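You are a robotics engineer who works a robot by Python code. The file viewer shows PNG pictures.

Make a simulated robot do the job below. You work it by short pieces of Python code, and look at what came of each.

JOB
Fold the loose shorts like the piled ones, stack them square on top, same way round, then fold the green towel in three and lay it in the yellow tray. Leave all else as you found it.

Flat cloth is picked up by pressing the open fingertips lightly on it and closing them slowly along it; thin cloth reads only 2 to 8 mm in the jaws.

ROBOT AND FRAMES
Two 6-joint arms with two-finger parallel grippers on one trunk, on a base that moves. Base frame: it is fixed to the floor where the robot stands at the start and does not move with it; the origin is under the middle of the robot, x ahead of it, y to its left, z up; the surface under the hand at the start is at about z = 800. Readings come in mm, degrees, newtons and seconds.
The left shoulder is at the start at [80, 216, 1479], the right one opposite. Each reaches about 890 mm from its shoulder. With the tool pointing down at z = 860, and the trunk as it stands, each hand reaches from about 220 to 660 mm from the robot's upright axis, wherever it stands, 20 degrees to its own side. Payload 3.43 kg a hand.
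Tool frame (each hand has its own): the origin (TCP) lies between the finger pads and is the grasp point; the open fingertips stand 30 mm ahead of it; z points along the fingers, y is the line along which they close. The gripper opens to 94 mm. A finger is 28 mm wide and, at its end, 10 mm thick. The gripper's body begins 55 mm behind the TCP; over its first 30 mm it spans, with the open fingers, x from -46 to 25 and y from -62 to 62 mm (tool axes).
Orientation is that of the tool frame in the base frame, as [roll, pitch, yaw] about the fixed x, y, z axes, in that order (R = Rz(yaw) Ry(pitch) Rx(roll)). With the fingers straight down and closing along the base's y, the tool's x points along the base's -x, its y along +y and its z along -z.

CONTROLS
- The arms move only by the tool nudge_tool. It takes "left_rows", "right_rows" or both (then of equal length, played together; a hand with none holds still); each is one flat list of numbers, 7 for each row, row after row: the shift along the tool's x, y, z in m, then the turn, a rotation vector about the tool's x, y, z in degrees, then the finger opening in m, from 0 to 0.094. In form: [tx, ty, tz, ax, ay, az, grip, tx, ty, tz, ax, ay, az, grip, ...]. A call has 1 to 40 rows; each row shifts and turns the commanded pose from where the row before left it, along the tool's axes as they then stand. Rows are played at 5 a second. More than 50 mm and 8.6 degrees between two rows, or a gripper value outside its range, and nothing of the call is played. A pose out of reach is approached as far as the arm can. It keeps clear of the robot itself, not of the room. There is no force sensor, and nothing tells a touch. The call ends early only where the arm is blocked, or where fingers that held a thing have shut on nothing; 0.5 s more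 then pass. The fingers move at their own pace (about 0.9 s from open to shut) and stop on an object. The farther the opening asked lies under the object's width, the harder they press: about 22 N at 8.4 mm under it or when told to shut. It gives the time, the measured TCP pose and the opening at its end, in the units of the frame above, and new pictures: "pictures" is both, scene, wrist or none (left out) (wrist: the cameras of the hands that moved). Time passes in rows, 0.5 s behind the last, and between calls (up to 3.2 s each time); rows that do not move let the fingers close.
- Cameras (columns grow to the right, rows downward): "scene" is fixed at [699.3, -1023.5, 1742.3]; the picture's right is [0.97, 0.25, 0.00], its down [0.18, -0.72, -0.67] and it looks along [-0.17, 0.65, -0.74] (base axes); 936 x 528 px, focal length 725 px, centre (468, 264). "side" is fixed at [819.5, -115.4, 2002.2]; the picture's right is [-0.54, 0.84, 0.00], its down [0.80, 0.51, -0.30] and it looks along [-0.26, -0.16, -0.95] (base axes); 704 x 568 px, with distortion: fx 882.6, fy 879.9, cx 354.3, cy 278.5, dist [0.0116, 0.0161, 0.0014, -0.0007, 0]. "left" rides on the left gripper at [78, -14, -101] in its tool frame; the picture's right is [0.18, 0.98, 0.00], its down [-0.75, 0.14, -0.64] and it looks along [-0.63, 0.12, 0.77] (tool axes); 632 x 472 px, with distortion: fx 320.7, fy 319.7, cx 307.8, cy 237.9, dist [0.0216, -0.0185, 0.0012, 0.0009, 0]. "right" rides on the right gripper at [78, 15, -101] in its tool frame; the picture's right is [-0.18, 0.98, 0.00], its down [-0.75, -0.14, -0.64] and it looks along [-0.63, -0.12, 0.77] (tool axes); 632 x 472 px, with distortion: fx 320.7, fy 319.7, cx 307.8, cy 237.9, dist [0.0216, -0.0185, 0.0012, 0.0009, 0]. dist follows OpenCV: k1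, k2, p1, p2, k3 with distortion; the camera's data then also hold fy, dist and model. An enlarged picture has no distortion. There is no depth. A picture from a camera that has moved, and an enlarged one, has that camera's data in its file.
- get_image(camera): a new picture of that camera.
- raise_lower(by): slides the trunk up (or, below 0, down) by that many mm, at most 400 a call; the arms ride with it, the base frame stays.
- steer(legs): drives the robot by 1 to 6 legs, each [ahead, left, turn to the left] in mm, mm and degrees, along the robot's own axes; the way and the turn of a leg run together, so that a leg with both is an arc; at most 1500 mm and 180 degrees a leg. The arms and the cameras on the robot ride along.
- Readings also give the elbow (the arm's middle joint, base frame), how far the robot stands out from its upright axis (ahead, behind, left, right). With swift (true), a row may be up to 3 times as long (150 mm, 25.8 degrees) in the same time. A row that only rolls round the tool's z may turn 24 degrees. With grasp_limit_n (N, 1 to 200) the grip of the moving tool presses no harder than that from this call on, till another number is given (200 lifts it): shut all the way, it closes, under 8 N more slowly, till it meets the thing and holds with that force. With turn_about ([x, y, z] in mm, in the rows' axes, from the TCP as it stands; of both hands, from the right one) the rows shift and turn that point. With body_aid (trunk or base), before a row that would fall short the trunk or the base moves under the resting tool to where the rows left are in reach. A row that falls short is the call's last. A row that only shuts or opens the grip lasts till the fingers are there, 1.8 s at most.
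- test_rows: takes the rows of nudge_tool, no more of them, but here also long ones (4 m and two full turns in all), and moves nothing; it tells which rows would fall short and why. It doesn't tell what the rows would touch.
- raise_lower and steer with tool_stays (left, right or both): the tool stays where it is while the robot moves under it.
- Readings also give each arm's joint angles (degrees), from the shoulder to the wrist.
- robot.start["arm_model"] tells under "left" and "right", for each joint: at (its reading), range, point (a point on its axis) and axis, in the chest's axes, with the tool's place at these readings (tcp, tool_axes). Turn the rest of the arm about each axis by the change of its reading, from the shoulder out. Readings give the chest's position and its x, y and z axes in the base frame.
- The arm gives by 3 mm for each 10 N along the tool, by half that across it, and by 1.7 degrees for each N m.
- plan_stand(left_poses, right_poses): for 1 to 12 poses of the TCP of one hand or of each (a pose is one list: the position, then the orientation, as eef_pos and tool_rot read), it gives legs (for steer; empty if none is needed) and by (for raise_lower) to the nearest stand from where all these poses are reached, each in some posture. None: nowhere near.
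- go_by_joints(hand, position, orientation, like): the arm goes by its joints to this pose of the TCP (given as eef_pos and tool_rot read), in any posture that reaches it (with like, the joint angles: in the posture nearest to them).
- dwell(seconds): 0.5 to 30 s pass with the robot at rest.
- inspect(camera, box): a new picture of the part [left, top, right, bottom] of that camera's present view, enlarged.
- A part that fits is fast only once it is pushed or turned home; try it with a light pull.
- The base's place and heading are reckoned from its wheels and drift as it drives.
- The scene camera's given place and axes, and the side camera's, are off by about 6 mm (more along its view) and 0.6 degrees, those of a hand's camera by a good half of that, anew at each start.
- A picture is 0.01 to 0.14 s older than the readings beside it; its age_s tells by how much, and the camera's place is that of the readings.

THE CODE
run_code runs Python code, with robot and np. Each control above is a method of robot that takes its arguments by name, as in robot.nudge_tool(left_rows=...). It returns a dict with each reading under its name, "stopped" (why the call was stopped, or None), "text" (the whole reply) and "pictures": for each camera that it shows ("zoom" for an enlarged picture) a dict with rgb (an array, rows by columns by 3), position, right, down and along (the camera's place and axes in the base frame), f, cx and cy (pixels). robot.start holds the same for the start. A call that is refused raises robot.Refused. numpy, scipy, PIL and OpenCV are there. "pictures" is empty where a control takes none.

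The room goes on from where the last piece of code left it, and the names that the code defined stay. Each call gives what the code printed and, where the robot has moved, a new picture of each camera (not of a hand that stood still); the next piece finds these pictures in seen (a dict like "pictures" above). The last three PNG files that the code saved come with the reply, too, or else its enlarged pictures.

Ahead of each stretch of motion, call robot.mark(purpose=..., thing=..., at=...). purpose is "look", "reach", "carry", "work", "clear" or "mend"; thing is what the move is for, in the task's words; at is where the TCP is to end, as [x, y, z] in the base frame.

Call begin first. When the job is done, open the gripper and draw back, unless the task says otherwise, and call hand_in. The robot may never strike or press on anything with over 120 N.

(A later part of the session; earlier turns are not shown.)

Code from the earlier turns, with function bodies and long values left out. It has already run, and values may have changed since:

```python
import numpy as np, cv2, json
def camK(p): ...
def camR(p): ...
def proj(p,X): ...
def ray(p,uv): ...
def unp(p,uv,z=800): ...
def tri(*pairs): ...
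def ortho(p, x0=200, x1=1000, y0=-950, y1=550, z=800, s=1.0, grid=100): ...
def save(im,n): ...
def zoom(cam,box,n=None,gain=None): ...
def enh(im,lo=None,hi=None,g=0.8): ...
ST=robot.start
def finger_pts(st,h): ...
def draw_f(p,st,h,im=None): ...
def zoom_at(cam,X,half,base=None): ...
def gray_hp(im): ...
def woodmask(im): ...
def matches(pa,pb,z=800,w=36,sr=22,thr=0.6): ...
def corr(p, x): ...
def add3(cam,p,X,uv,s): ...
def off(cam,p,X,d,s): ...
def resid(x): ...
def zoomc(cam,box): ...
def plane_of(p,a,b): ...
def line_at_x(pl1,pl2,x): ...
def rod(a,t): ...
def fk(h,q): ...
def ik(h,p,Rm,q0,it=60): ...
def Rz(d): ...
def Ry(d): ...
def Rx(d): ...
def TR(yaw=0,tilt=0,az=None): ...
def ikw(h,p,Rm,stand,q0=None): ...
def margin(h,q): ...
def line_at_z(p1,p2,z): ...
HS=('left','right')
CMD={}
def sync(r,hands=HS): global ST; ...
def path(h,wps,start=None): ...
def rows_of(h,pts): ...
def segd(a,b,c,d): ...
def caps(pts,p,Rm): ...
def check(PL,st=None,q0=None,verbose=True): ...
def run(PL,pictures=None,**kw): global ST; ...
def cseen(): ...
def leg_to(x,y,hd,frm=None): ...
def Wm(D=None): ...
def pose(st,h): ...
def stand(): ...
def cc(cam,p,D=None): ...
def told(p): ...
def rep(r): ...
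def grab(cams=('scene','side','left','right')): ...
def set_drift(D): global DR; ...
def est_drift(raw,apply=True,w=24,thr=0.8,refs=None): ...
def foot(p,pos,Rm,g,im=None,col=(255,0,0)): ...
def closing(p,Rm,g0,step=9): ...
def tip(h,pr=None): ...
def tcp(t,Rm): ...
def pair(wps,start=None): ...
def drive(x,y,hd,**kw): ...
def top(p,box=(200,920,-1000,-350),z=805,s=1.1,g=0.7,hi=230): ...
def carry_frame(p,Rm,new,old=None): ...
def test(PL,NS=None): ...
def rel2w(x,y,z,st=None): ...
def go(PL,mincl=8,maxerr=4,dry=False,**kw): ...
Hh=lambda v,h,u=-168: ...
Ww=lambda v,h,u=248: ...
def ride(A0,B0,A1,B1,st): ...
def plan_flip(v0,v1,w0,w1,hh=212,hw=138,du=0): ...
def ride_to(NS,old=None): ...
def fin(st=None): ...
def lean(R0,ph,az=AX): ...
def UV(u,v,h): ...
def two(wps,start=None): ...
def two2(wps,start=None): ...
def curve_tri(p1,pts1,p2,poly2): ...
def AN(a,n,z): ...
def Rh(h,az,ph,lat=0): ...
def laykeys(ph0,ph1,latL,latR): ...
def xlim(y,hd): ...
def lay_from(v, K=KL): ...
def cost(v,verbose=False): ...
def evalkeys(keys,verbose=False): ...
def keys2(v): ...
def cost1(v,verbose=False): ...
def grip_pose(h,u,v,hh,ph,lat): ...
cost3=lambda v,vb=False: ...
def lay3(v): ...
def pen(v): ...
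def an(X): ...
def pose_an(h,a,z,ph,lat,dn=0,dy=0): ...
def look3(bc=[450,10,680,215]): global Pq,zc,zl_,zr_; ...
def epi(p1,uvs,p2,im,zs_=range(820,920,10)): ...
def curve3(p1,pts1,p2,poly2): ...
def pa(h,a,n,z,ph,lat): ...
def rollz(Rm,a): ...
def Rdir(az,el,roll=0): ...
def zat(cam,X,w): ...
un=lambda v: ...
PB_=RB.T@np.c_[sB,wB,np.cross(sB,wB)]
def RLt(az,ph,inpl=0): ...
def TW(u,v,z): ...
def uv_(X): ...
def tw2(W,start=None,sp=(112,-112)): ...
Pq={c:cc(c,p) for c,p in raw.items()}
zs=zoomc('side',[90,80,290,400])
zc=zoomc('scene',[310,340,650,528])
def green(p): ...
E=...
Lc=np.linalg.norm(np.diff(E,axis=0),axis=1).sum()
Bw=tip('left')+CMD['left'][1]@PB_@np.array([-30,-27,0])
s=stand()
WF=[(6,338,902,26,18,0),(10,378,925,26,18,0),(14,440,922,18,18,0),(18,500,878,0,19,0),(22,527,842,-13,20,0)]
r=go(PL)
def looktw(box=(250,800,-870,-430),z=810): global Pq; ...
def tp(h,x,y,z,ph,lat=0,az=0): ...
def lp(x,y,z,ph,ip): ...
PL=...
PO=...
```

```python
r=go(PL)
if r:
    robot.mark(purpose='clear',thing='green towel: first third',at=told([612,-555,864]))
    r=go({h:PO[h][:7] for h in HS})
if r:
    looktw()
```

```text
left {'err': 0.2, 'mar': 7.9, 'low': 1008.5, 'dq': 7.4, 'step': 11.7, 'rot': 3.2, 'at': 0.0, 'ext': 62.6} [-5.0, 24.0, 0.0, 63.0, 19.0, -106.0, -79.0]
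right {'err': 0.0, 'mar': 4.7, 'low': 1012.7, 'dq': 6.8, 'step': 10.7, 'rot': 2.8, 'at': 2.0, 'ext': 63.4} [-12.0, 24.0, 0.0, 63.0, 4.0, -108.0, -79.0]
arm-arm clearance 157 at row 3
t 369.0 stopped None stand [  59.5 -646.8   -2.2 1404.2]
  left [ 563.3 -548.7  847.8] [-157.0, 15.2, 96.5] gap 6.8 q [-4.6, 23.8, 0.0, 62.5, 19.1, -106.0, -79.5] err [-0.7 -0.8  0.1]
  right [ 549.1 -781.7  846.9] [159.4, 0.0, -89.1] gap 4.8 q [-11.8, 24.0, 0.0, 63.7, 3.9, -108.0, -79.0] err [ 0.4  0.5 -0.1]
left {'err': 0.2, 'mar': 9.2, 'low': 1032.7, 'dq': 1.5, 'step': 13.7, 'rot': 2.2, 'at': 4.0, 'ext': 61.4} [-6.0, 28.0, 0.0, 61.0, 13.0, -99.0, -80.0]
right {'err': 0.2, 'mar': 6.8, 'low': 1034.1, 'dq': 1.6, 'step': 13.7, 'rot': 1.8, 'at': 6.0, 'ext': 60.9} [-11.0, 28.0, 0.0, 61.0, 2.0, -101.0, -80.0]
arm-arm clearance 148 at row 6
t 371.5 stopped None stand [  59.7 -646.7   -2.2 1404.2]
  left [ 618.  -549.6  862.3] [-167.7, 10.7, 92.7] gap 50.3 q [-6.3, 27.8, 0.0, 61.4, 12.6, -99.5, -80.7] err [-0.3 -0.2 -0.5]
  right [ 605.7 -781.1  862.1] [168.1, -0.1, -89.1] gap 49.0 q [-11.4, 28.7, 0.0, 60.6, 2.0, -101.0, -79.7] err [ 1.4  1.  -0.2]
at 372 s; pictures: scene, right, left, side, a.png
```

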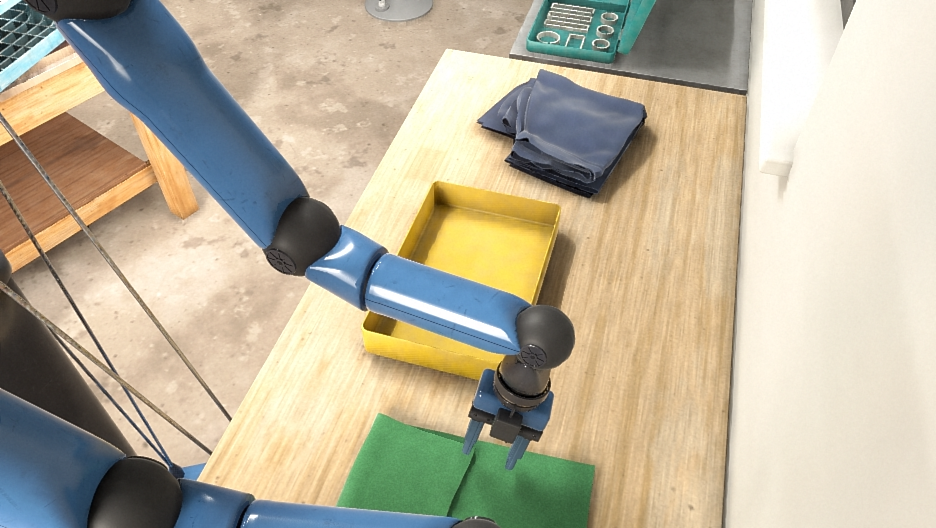

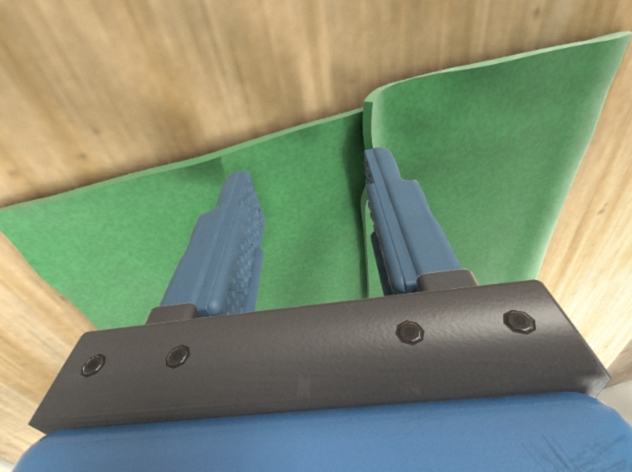

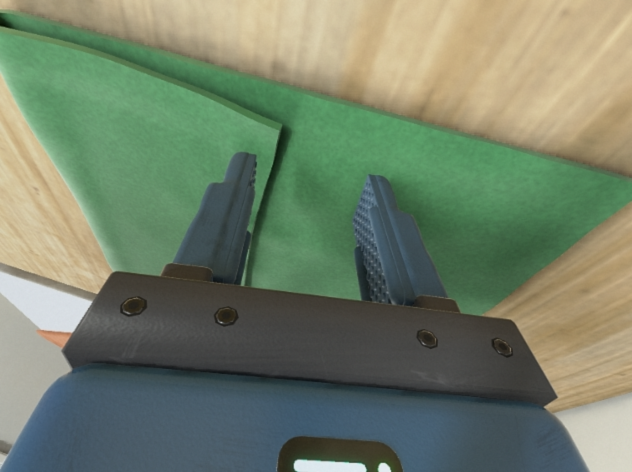

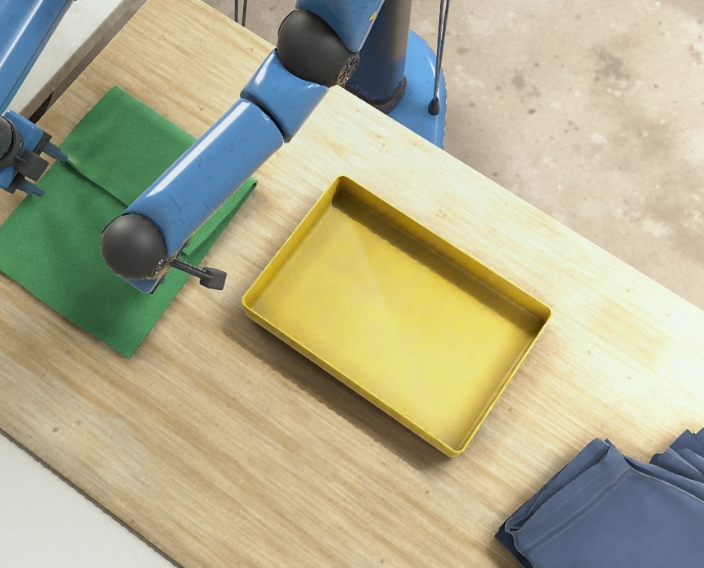

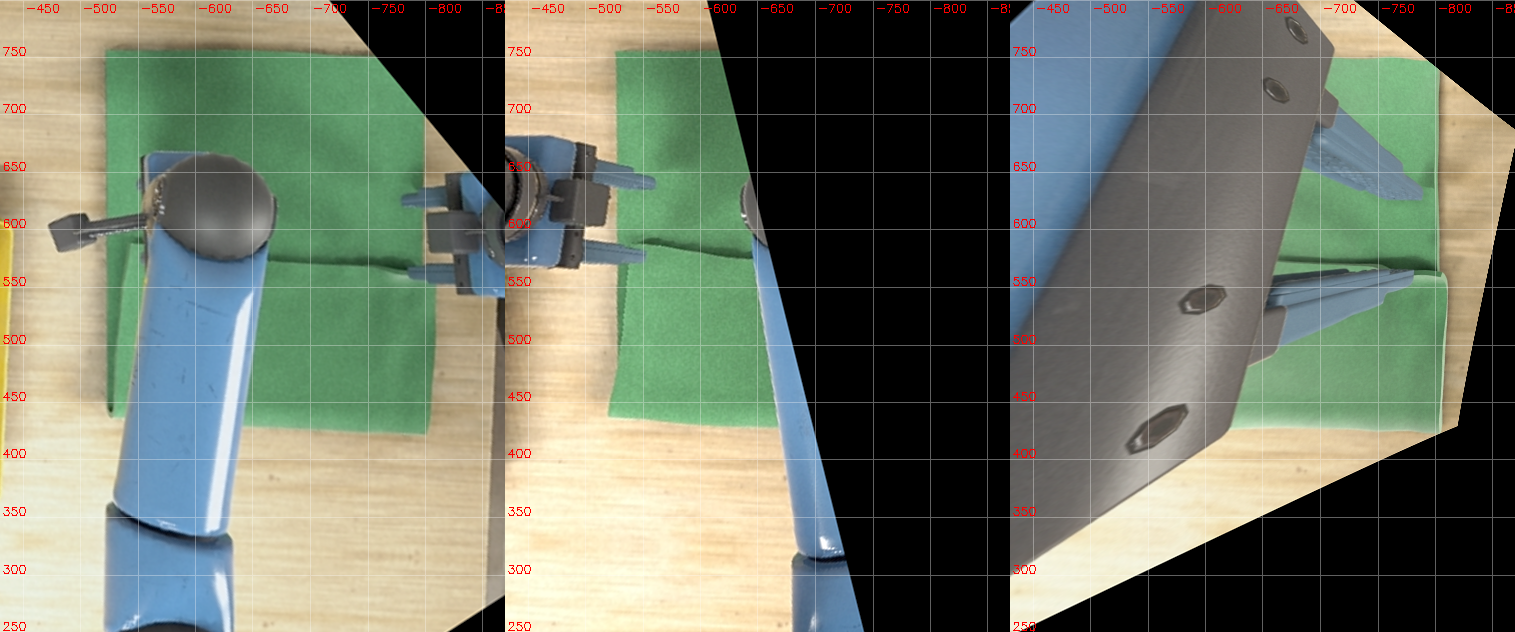

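```python
robot.mark(purpose='reach',thing='green towel: far corners',at=told([744,-546,831]))
PL={'left':path('left',[(3,*lp(648,-553,842,-9,30),48),(9,*tp('left',744,-546,902,-3,0,-1.5),46)]),
    'right':path('right',[(3,*tp('right',636,-781,840,-9,0,-1.5),48),(9,*tp('right',737,-779,902,-3,0,-1.5),46)])}
r=go(PL)
if r:
    r=robot.raise_lower(by=-82);sync(r);rep(r)
    Pq={c:cc(c,p) for c,p in grab().items()}
    ims=[]
    for h,x,y in(('left',744,-546),('right',737,-779)):
        z_=zoomc(h,[170,40,450,250]);im=z_['rgb'].copy();p_,R_=tp(h,x,y,803,-3,0,-1.5);foot(z_,p_,R_,44,im);ims.append(im)
        globals()['z_'+h]=z_
    save(np.hstack(ims),'a.png')
```

```text
left {'err': 0.2, 'mar': 16.2, 'low': 1049.1, 'dq': 5.0, 'step': 24.9, 'rot': 2.2, 'at': 8.0, 'ext': 32.1} [-8.0, 52.0, 0.0, 32.0, 0.0, -87.0, -81.0]
right {'err': 0.1, 'mar': 14.7, 'low': 1051.6, 'dq': 5.8, 'step': 26.1, 'rot': 1.3, 'at': 7.0, 'ext': 26.1} [-10.0, 55.0, 0.0, 26.0, 0.0, -84.0, -81.0]
arm-arm clearance 133 at row 8
t 374.1 stopped None stand [  60.  -646.9   -2.2 1404.3]
  left [ 745.7 -547.2  930.8] [-176.7, 0.0, 90.2] gap 47.3 q [-8.3, 52.2, 0.0, 30.8, 0.5, -86.2, -81.1] err [ 0.1 -1.2 -1.2]
  right [ 739.2 -777.8  931.8] [176.9, -0.3, -89.7] gap 45.9 q [-10.3, 55.0, 0.0, 25.3, 0.3, -83.4, -80.4] err [ 0.6  1.2 -0.2]
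t 375.6 stopped None stand [  60.  -646.7   -2.2 1322. ]
  left [ 745.3 -547.1  848.9] [-176.8, 0.0, 90.2] gap 47.3 q [-8.3, 51.9, 0.0, 31.5, 0.5, -86.5, -81.1] err [0. 0. 0.]
  right [ 739.8 -778.   850.5] [176.9, -0.3, -89.7] gap 45.9 q [-10.3, 55.2, 0.0, 25.1, 0.3, -83.3, -80.5] err [0. 0. 0.]
at 376 s; pictures: scene, right, left, side, a.png
```

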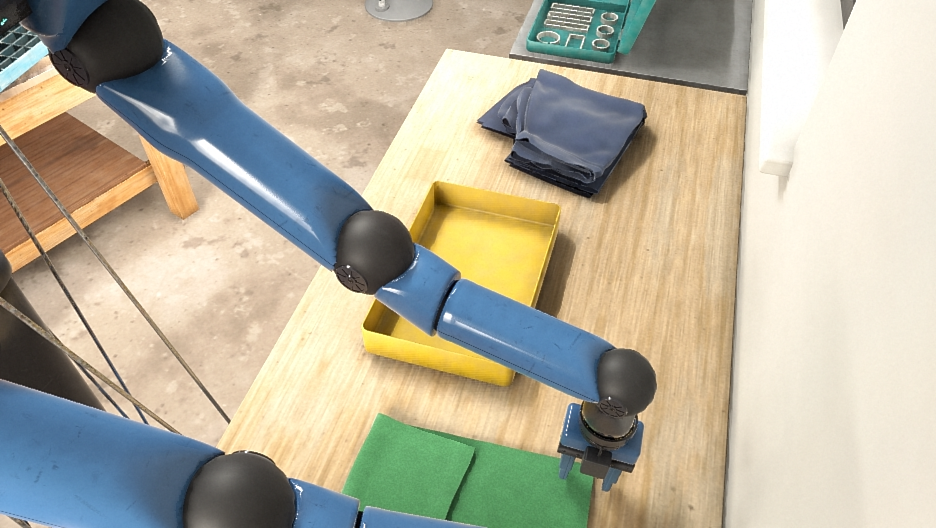

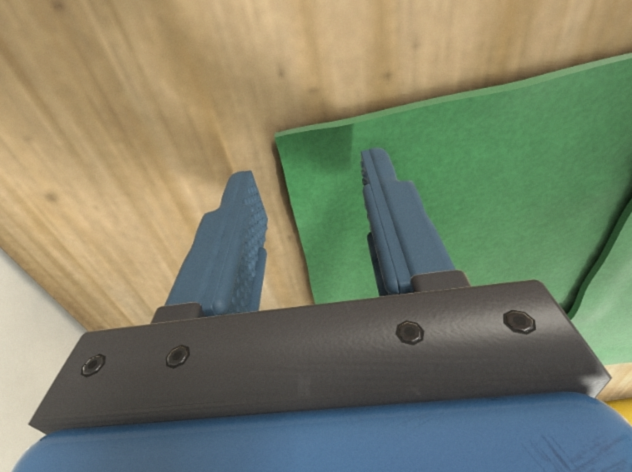

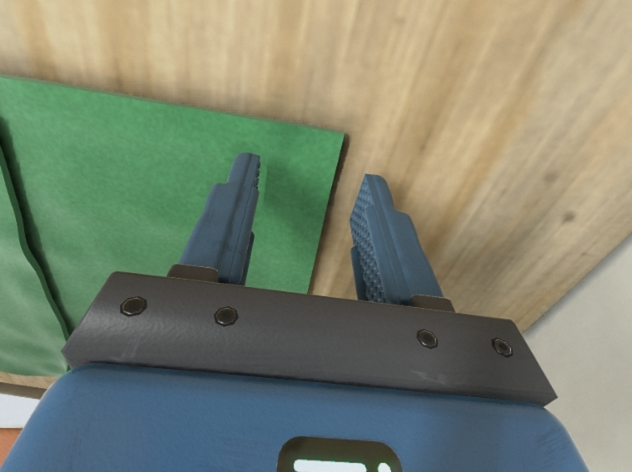

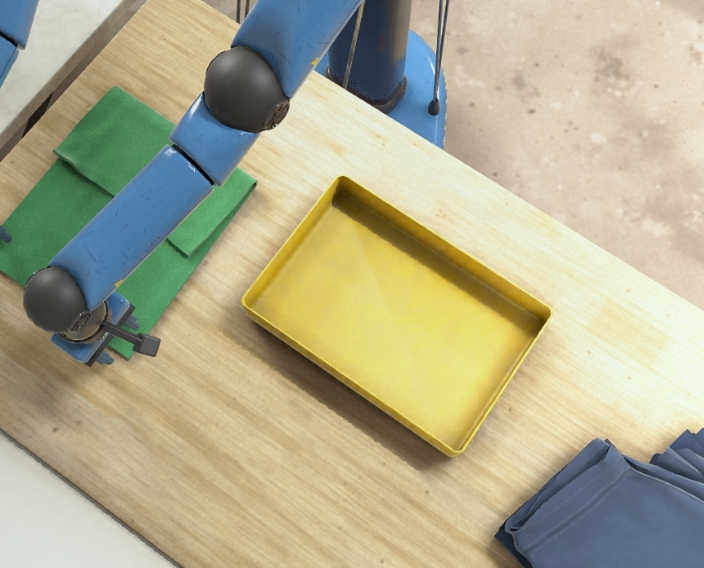

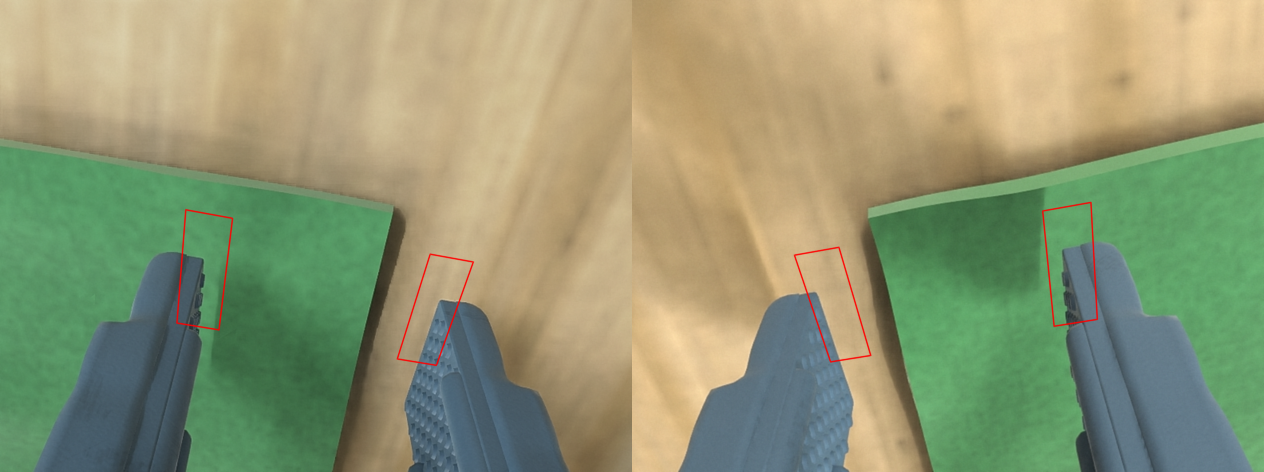

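```python
PL={}
for h,x,y in(('left',743,-546),('right',736,-780)):
    p_,R_=tp(h,x,y,800.6,-2,0,-1.5);PL[h]=path(h,[(3,p_,R_,42)])+[(p_,R_,42)]+closing(p_,R_,42,7)
r=go(PL)
if r:
    Pq={c:cc(c,p) for c,p in grab().items()}
    save(np.hstack([zoomc(h,[190,60,450,255])['rgb'] for h in HS]),'a.png')
```

```text
left {'err': 0.1, 'mar': 26.8, 'low': 1070.4, 'dq': 1.9, 'step': 8.9, 'rot': 0.6, 'at': 1.0, 'ext': 28.8} [-8.0, 51.0, 0.0, 29.0, 0.0, -82.0, -81.0]
right {'err': 0.2, 'mar': 19.6, 'low': 1089.5, 'dq': 2.1, 'step': 9.7, 'rot': 0.5, 'at': 1.0, 'ext': 21.6} [-10.0, 55.0, 0.0, 22.0, 0.0, -79.0, -81.0]
arm-arm clearance 131 at row 0
t 384.2 stopped None stand [  58.  -646.9   -2.2 1322. ]
  left [ 743.6 -546.3  833.9] [-177.9, -0.2, 90.2] gap 6.5 q [-8.3, 51.8, 0.0, 28.7, 0.1, -82.6, -81.1] err [-0.4 -0.2  3.3]
  right [ 736.2 -779.4  833.3] [178.4, 0.3, -89.6] gap 7.5 q [-10.1, 53.9, 0.0, 24.4, 0.6, -79.9, -80.8] err [-0.8  0.7  2.7]
at 384 s; pictures: scene, right, left, side, a.png
```

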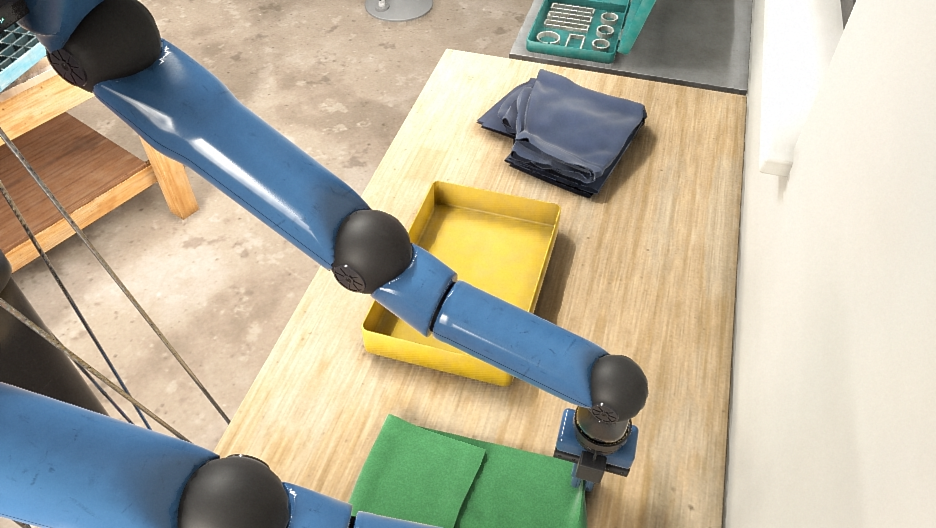

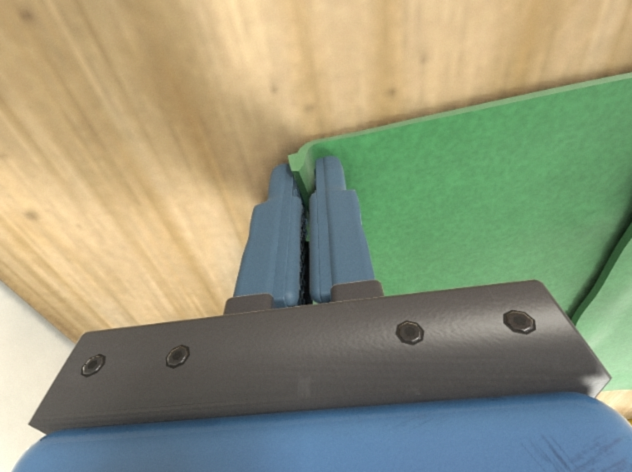

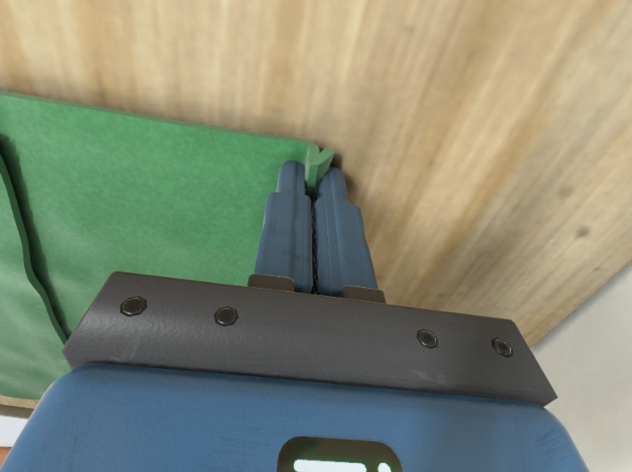

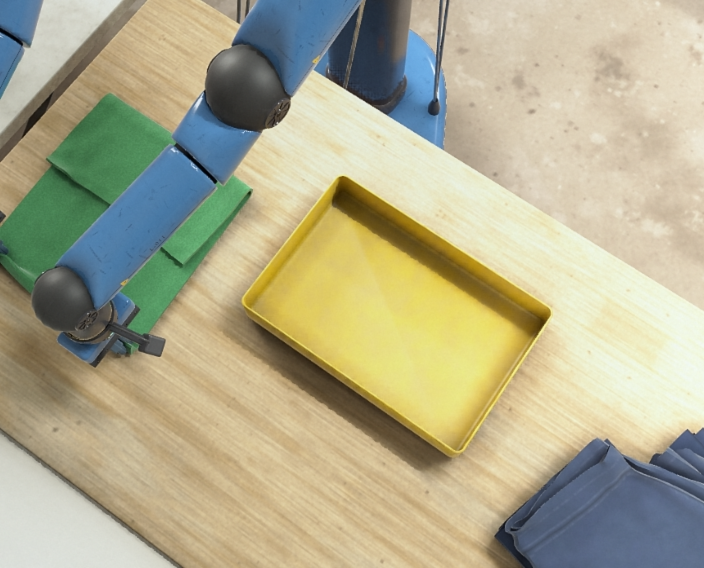

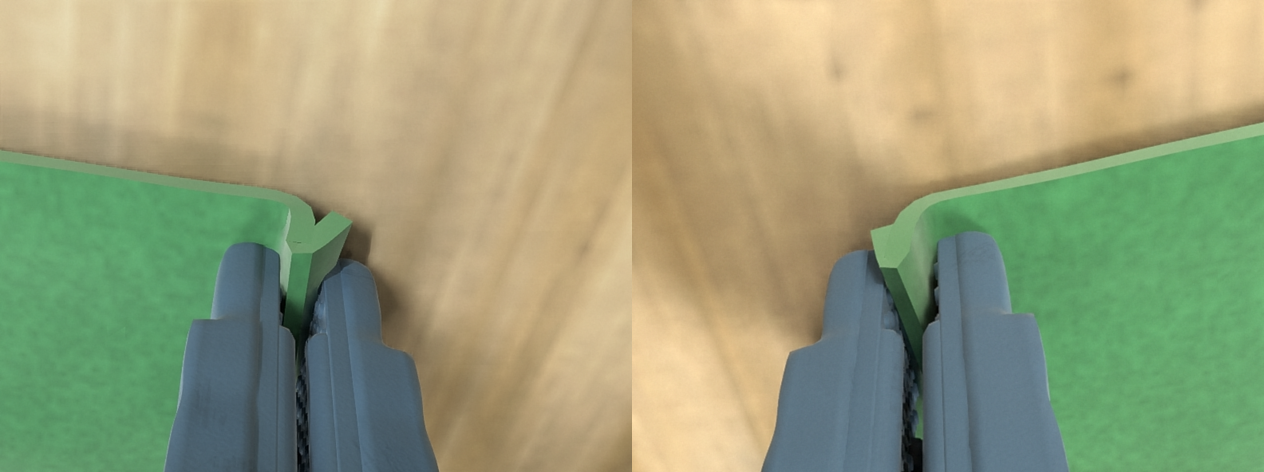

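```python
print(unp(Pq['side'],[(252,190),(110,93),(181,265),(48,160),(110,204)],811).round())
def fold2(W,xl,xr):
    return {h:path(h,[(r_,*tp(h,x0+dx,y,z,ph,0,-1.5),g) for r_,dx,z,ph,g in W]) for h,x0,y in(('left',xl,-546),('right',xr,-780))}
W2=[(2,737,818,-1,0),(6,682,872,5,0),(11,606,925,22,0),(15,535,895,33,0),(19,497,848,41,0)]
PL=fold2(W2,0,-10);go(PL,dry=True)
```

```text
[[ 455. -523.  811.]
 [ 438. -798.  811.]
 [ 607. -542.  811.]
 [ 578. -806.  811.]
 [ 586. -685.  811.]]
left {'err': 0.3, 'mar': 6.1, 'low': 902.9, 'dq': 10.6, 'step': 22.7, 'rot': 3.8, 'at': 18.0, 'ext': 32.7} [-26.0, -20.0, 0.0, 127.0, -19.0, -70.0, -62.0]
right {'err': 0.3, 'mar': 6.2, 'low': 903.0, 'dq': 11.3, 'step': 22.4, 'rot': 3.8, 'at': 18.0, 'ext': 28.4} [-26.0, -21.0, 0.0, 127.0, -17.0, -69.0, -64.0]
arm-arm clearance 134 at row 0
dry ok
at 384 s; pictures: scene, side
```

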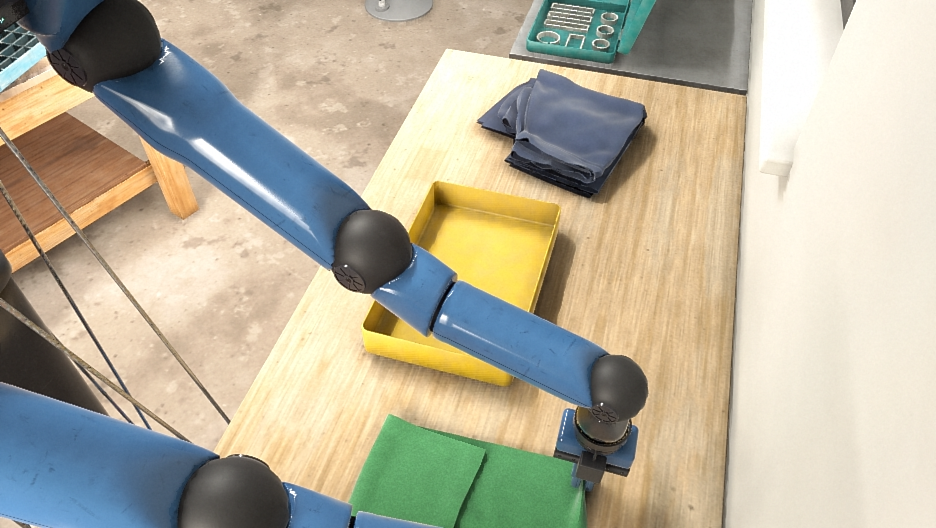

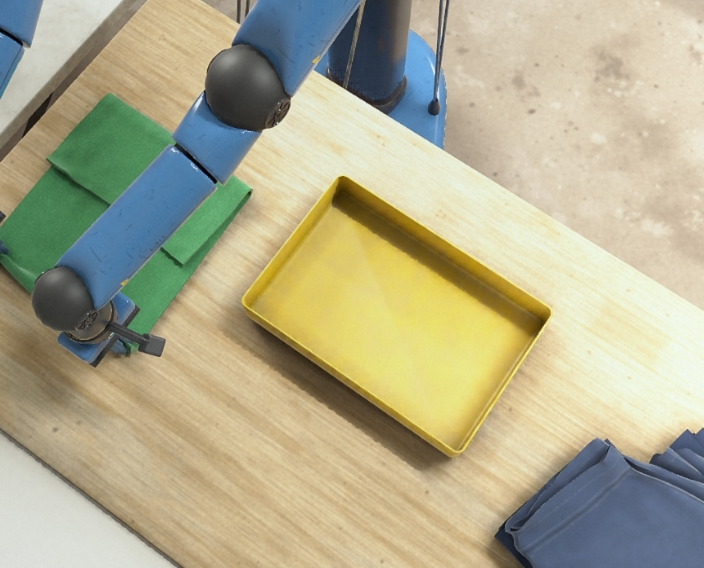

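```python
robot.mark(purpose='work',thing='green towel: fold the last third over',at=told([478,-546,852]))
W2=[(2,737,818,-1,0),(6,682,872,5,0),(11,606,925,22,0),(15,540,895,28,0),(19,500,850,30,0)]
PL={h:path(h,[(r_,*tp(h,x+dx*(743-x)/243+d0,y+dy*(743-x)/243,z,ph,0,-1.5-2*(743-x)/243),g) for r_,x,z,ph,g in W2]) for h,d0,dx,y,dy in(('left',0,0,-546,0),('right',-7,-8,-780,1))}
r=go(PL)
if r: looktw((300,700,-870,-430),815)
```

```text
left {'err': 0.1, 'mar': 6.7, 'low': 902.9, 'dq': 10.6, 'step': 22.7, 'rot': 4.0, 'at': 18.0, 'ext': 32.7} [-22.0, -13.0, 0.0, 127.0, -10.0, -85.0, -71.0]
right {'err': 0.2, 'mar': 6.7, 'low': 903.0, 'dq': 11.3, 'step': 23.2, 'rot': 4.0, 'at': 0.0, 'ext': 27.4} [-24.0, -14.0, 0.0, 127.0, -12.0, -86.0, -67.0]
arm-arm clearance 133 at row 18
t 388.5 stopped None stand [  59.9 -646.9   -2.2 1322. ]
  left [ 485.1 -543.8  875.3] [150.2, 0.1, 88.2] gap 4.8 q [-21.3, -13.6, 0.0, 127.0, -9.7, -85.1, -71.6] err [ 0.1  1.2 -0.7]
  right [ 468.9 -778.2  874.9] [-149.9, 0.2, -91.5] gap 6.1 q [-23.7, -14.4, 0.0, 127.5, -12.0, -85.3, -67.1] err [-1.1 -0.2 -1.1]
at 388 s; pictures: scene, right, left, side, a.png
```

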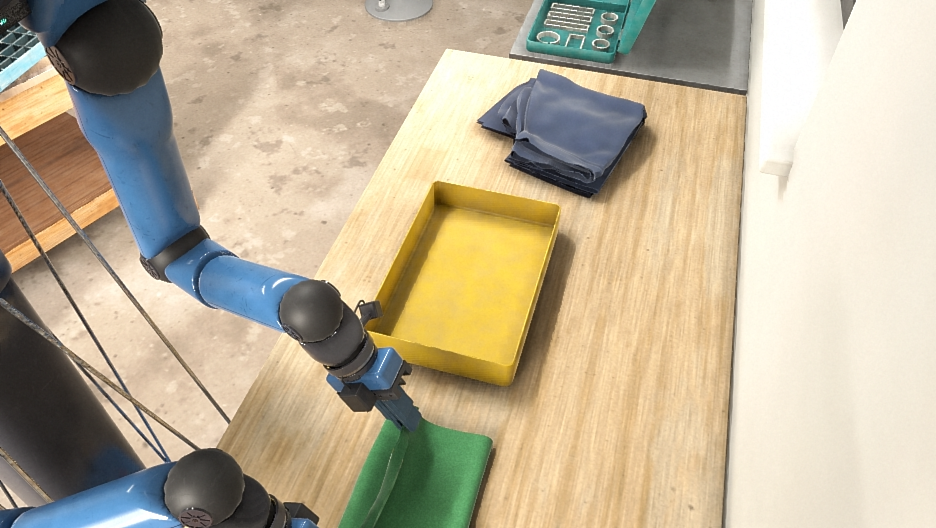

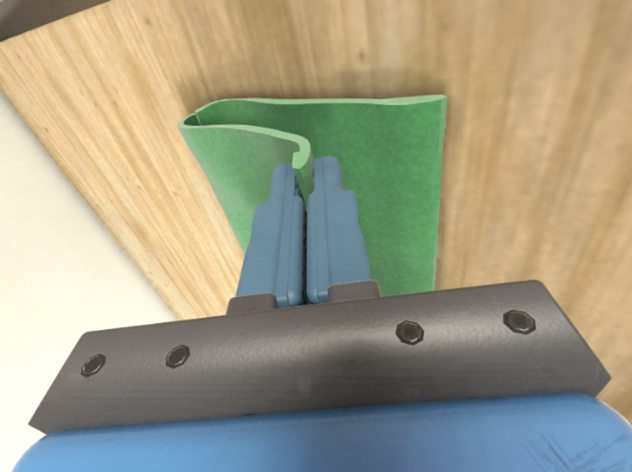

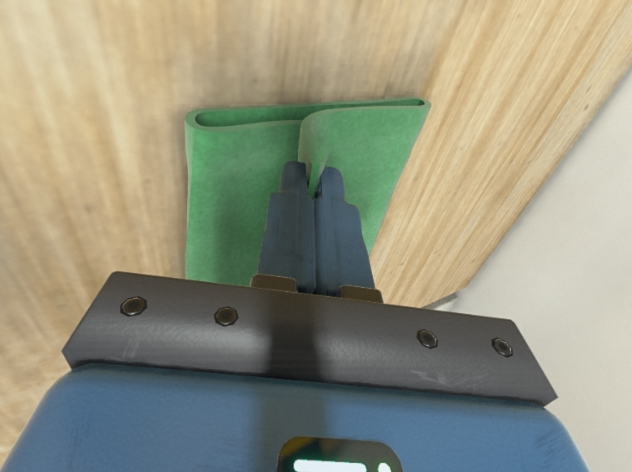

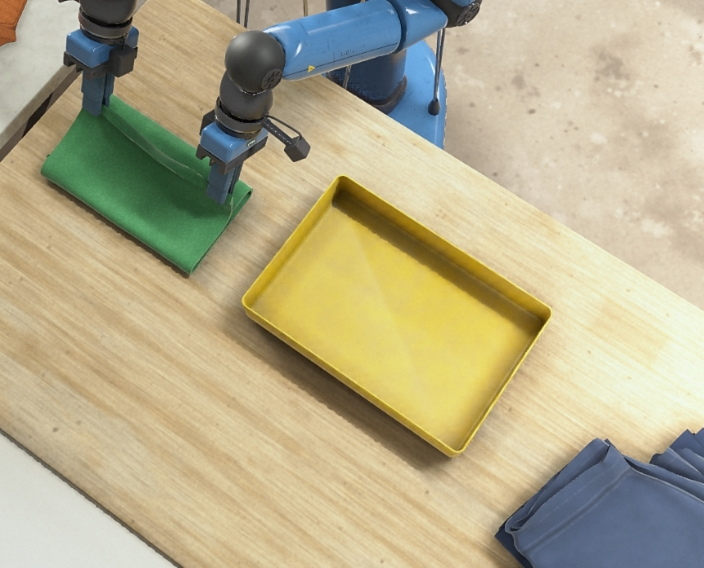

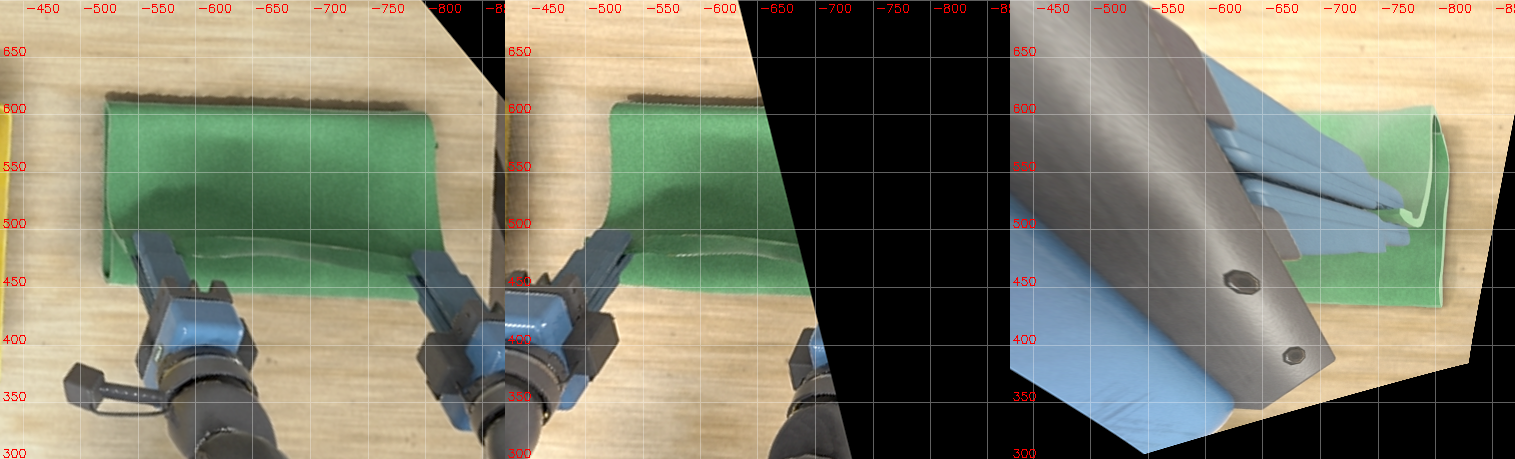

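```python
PL={};PO={}
for h,x,y in(('left',488,-545),('right',474,-780)):
    PL[h]=path(h,[(3,*tp(h,x,y,828,30,0,-3.5),0)])
    PO[h]=path(h,[(1,None,None,16),(4,*tp(h,x-4,y,828,16,0,-3.5),40),(9,*tp(h,x-66,y,826,12,0,-3.5),40),(13,*tp(h,x-72,y,880,18,0,-3.5),46)],PL[h][-1])
check({h:PL[h]+PO[h] for h in HS})
r=go(PL)
if r:
    robot.mark(purpose='clear',thing='green towel: last third',at=told([410,-545,908]))
    r=go(PO)
if r:
    looktw((300,700,-870,-430),815)
    zs=zoomc('side',[20,70,280,290]);save(zs['rgb'],'b.png')
```

```text
left {'err': 0.2, 'mar': 8.3, 'low': 903.1, 'dq': 8.4, 'step': 18.5, 'rot': 6.4, 'at': 12.0, 'ext': 122.0} [-26.0, -16.0, 0.0, 139.0, -8.0, -106.0, -68.0]
right {'err': 0.2, 'mar': 7.7, 'low': 903.3, 'dq': 8.1, 'step': 18.5, 'rot': 6.4, 'at': 12.0, 'ext': 122.5} [-27.0, -17.0, 0.0, 139.0, -9.0, -106.0, -66.0]
arm-arm clearance 134 at row 0
left {'err': 0.1, 'mar': 20.4, 'low': 906.9, 'dq': 2.1, 'step': 12.1, 'rot': 0.0, 'at': 0.0, 'ext': 125.2} [-23.0, -16.0, 0.0, 125.0, -11.0, -81.0, -69.0]
right {'err': 0.1, 'mar': 20.1, 'low': 907.4, 'dq': 2.1, 'step': 11.9, 'rot': 0.0, 'at': 2.0, 'ext': 125.5} [-25.0, -17.0, 0.0, 125.0, -13.0, -81.0, -65.0]
arm-arm clearance 134 at row 0
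t 389.6 stopped None stand [  59.9 -646.8   -2.2 1322. ]
  left [ 473.  -543.4  853.3] [149.9, 0.0, 88.2] gap 4.8 q [-22.6, -16.6, 0.0, 125.3, -10.6, -80.4, -69.6] err [-0.   0.7 -0.7]
  right [ 458.3 -779.6  852.1] [-149.9, 0.2, -91.5] gap 6.1 q [-24.3, -17.1, 0.0, 125.4, -12.4, -80.8, -65.5] err [-0.8 -0.5 -1.9]
left {'err': 0.2, 'mar': 8.3, 'low': 903.1, 'dq': 8.4, 'step': 18.5, 'rot': 6.4, 'at': 9.0, 'ext': 122.0} [-26.0, -16.0, 0.0, 139.0, -8.0, -106.0, -68.0]
right {'err': 0.2, 'mar': 7.7, 'low': 903.3, 'dq': 8.1, 'step': 18.5, 'rot': 6.4, 'at': 9.0, 'ext': 122.5} [-27.0, -17.0, 0.0, 139.0, -9.0, -106.0, -66.0]
arm-arm clearance 135 at row 1
t 393.3 stopped None stand [  59.8 -646.8   -2.2 1322. ]
  left [ 407.1 -543.6  908.4] [162.2, -0.1, 88.2] gap 44.5 q [-26.1, -16.0, 0.0, 138.7, -7.8, -106.3, -68.6] err [ 0.3  0.8 -0.1]
  right [ 391.7 -780.2  906.7] [-161.8, 0.4, -91.5] gap 47.3 q [-26.3, -17.6, 0.0, 139.4, -8.3, -105.3, -65.9] err [-1.  -0.8 -1.8]
at 393 s; pictures: scene, right, left, side, a.png, b.png
```

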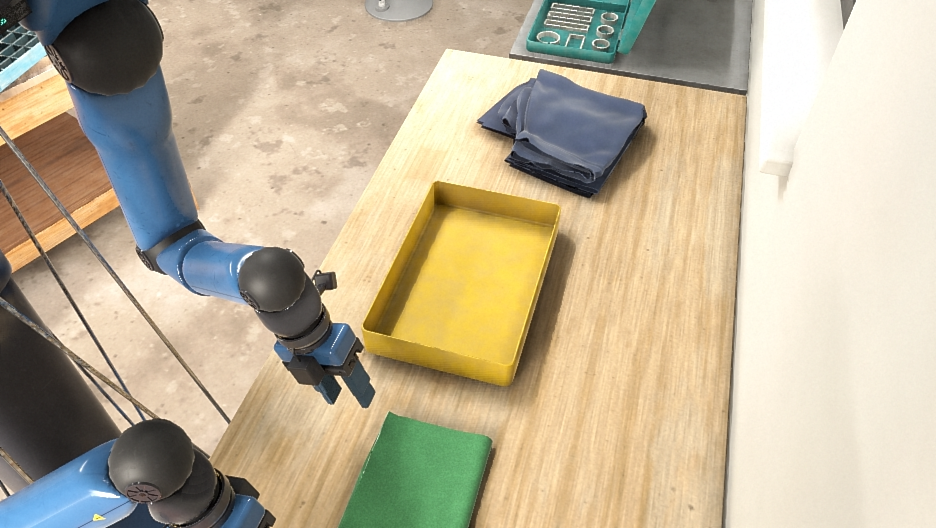

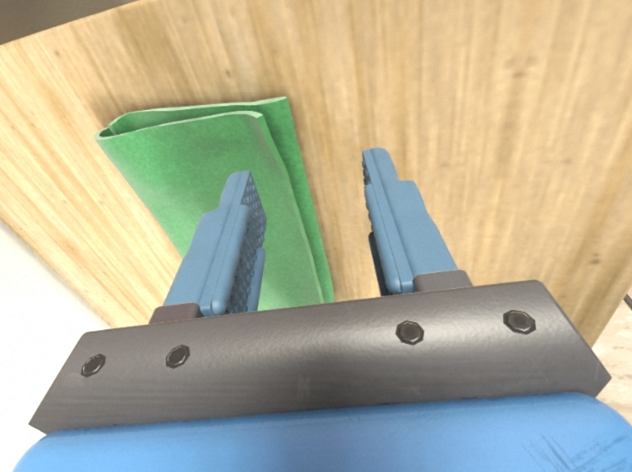

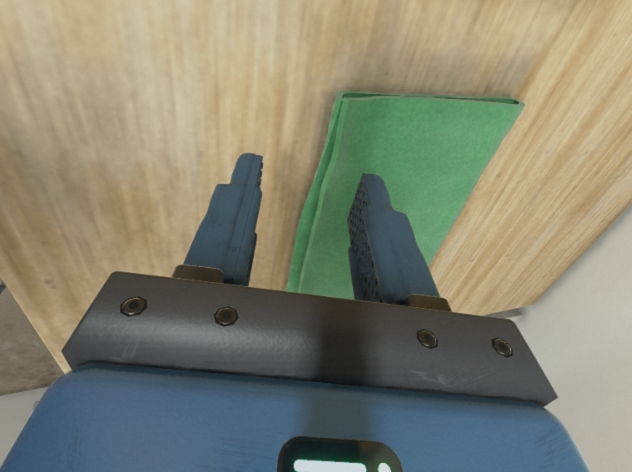

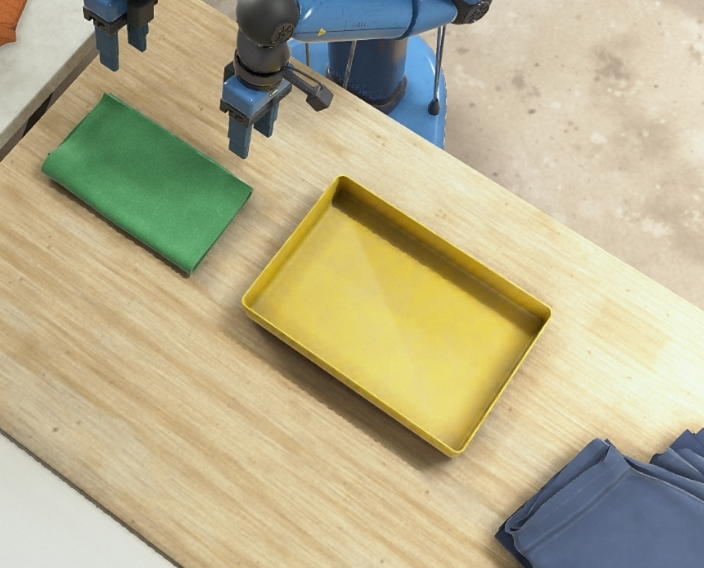

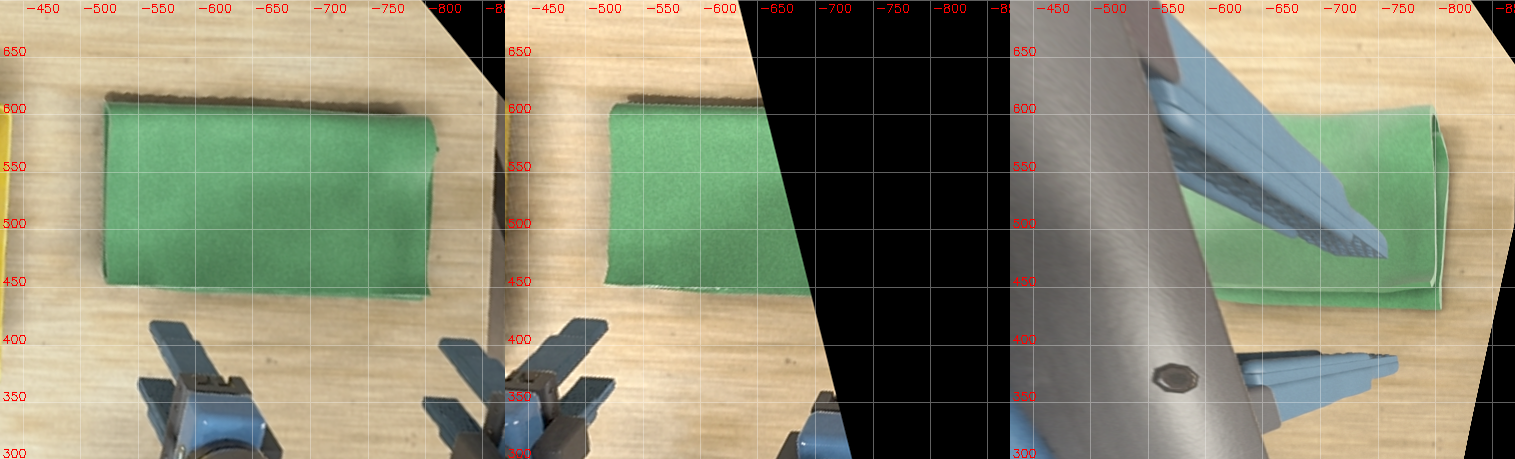

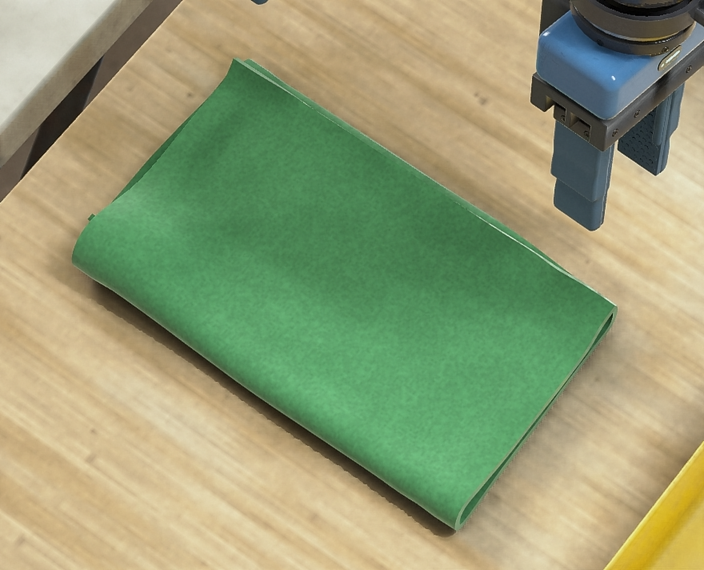

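```python
ts=zoomc('side',[230,165,565,465]);tc=zoomc('scene',[350,170,575,395])
save(ts['rgb'],'a.png');save(tc['rgb'],'b.png')
ims=[]
for h,x,y in(('left',470,-552),('right',457,-772)):
    im=Pq[h]['rgb'].copy();p_,R_=tp(h,x,y,806.3,12,0,-3.3);foot(Pq[h],p_,R_,52,im);ims.append(im)
save(np.hstack(ims),'c.png')
```

```text
at 393 s; pictures: a.png, b.png, c.png
```

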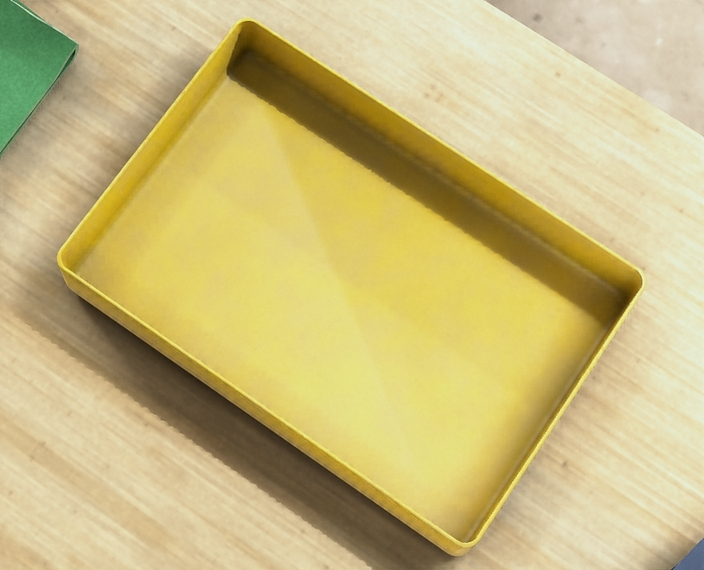

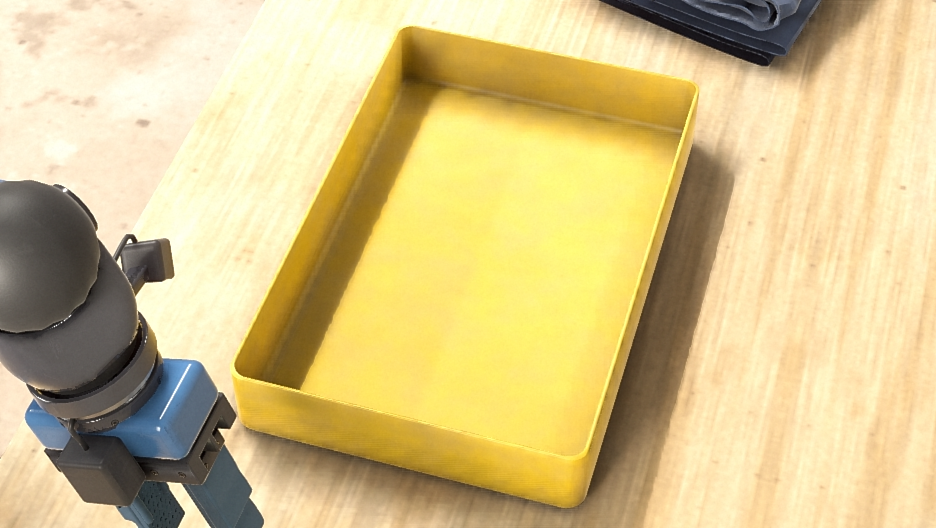

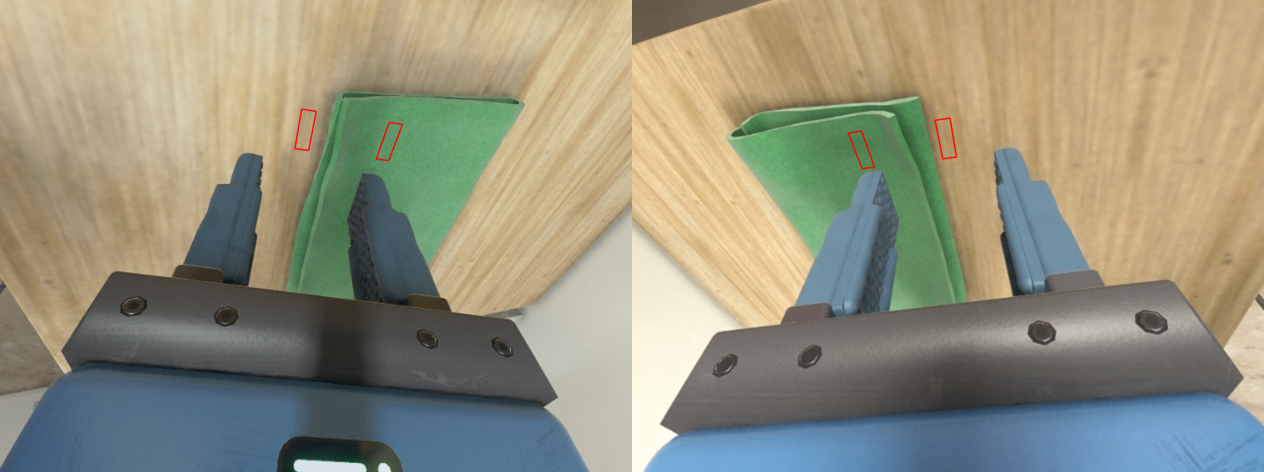

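```python
print('floor corner',tri((tc,(408,80)),(ts,(622,305))),'rim',unp(ts,[(243,17),(55,262),(462,548),(648,275)],858).round())
robot.mark(purpose='reach',thing='folded towel: near edge',at=told([466,-553,836]))
PL={}
for h,x,y in(('left',473,-553),('right',459,-771)):
    p_,R_=tp(h,x,y,806.3,12,0,-3.3)
    PL[h]=path(h,[(4,*tp(h,x-6,y,852,14,0,-3.3),56),(9,p_,R_,56)])+[(p_,R_,56)]+closing(p_,R_,56,7)
r=go(PL)
if r:
    Pq={c:cc(c,p) for c,p in grab().items()}
    save(np.hstack([zoomc(h,[170,40,470,265])['rgb'] for h in HS]),'a.png')
```

```text
floor corner (array([401.9, -63. , 801.6]), [2.5, 2.5]) rim [[ 381. -415.  858.]
 [ 616. -425.  858.]
 [ 633.  -75.  858.]
 [ 394.  -60.  858.]]
left {'err': 0.2, 'mar': 8.4, 'low': 903.0, 'dq': 4.2, 'step': 20.3, 'rot': 1.3, 'at': 4.0, 'ext': 118.3} [-21.0, -7.0, 0.0, 118.0, -4.0, -99.0, -72.0]
right {'err': 0.2, 'mar': 8.2, 'low': 903.2, 'dq': 4.2, 'step': 20.4, 'rot': 1.3, 'at': 4.0, 'ext': 118.9} [-21.0, -8.0, 0.0, 119.0, -5.0, -100.0, -69.0]
arm-arm clearance 118 at row 5
STOPPED stopped in row 15 (right hand): the held thing left the tool; the commanded pose is now the measured one time_s: 399.3
left_eef_pos: [472.1, -532.9, 837.6]
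left_tool_rot: [167.5, 0.2, 88.2]
left_finger_gap: 21.8
left_joint angles: [-20.4, -7.7, 0.0, 118.8, -3.9, -99.2, -72.1]
left_elbow: [139.0, -421.0, 958.0]
right_eef_pos: [465.2, -751.3, 837.1]
right_tool_rot: [-167.1, 0.6, -91.2]
right_finger_gap: 19.7
right_joint angles: [-21.3, -8.6, 0.0, 119.5, -4.3, -98.7, -69.0]
right_elbow: [130.0, -863.0, 958.0]
left joints allow a turn about the tool's z of: [100.0, -240.0]
right joints allow a turn about the tool's z of: [240.0, -100.0]
trunk travel left (down, up): [-654.0, 186.0]
robot x, y, heading: [68.1, -640.6, -0.2]
stands out: [440.0, 390.0, 360.0, 380.0]
chest position: [67.9, -640.3, 1321.9]
chest axes: [[1.0, -0.0074, 0.0003], [0.0074, 1.0, 0.0], [-0.0003, 0.0, 1.0]]
stopped in row 15 (right hand): the held thing left the tool; the commanded pose is now the measured one
t 399.3 stopped stopped in row 15 (right hand): the held thing left the tool; the commanded pose is now the measured one stand [  59.3 -646.8   -2.2 1321.9]
  left [ 466.7 -552.2  837.6] [167.5, 0.2, 88.2] gap 21.8 q [-20.4, -7.7, 0.0, 118.8, -3.9, -99.2, -72.1] err [-0.1  0.5  2. ]
  right [ 453.  -770.2  837.1] [-167.1, 0.6, -91.2] gap 19.7 q [-21.3, -8.6, 0.0, 119.5, -4.3, -98.7, -69.0] err [0.2 0.4 1.5]
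SHORT: []
at 399 s; pictures: scene, right, left, side
```

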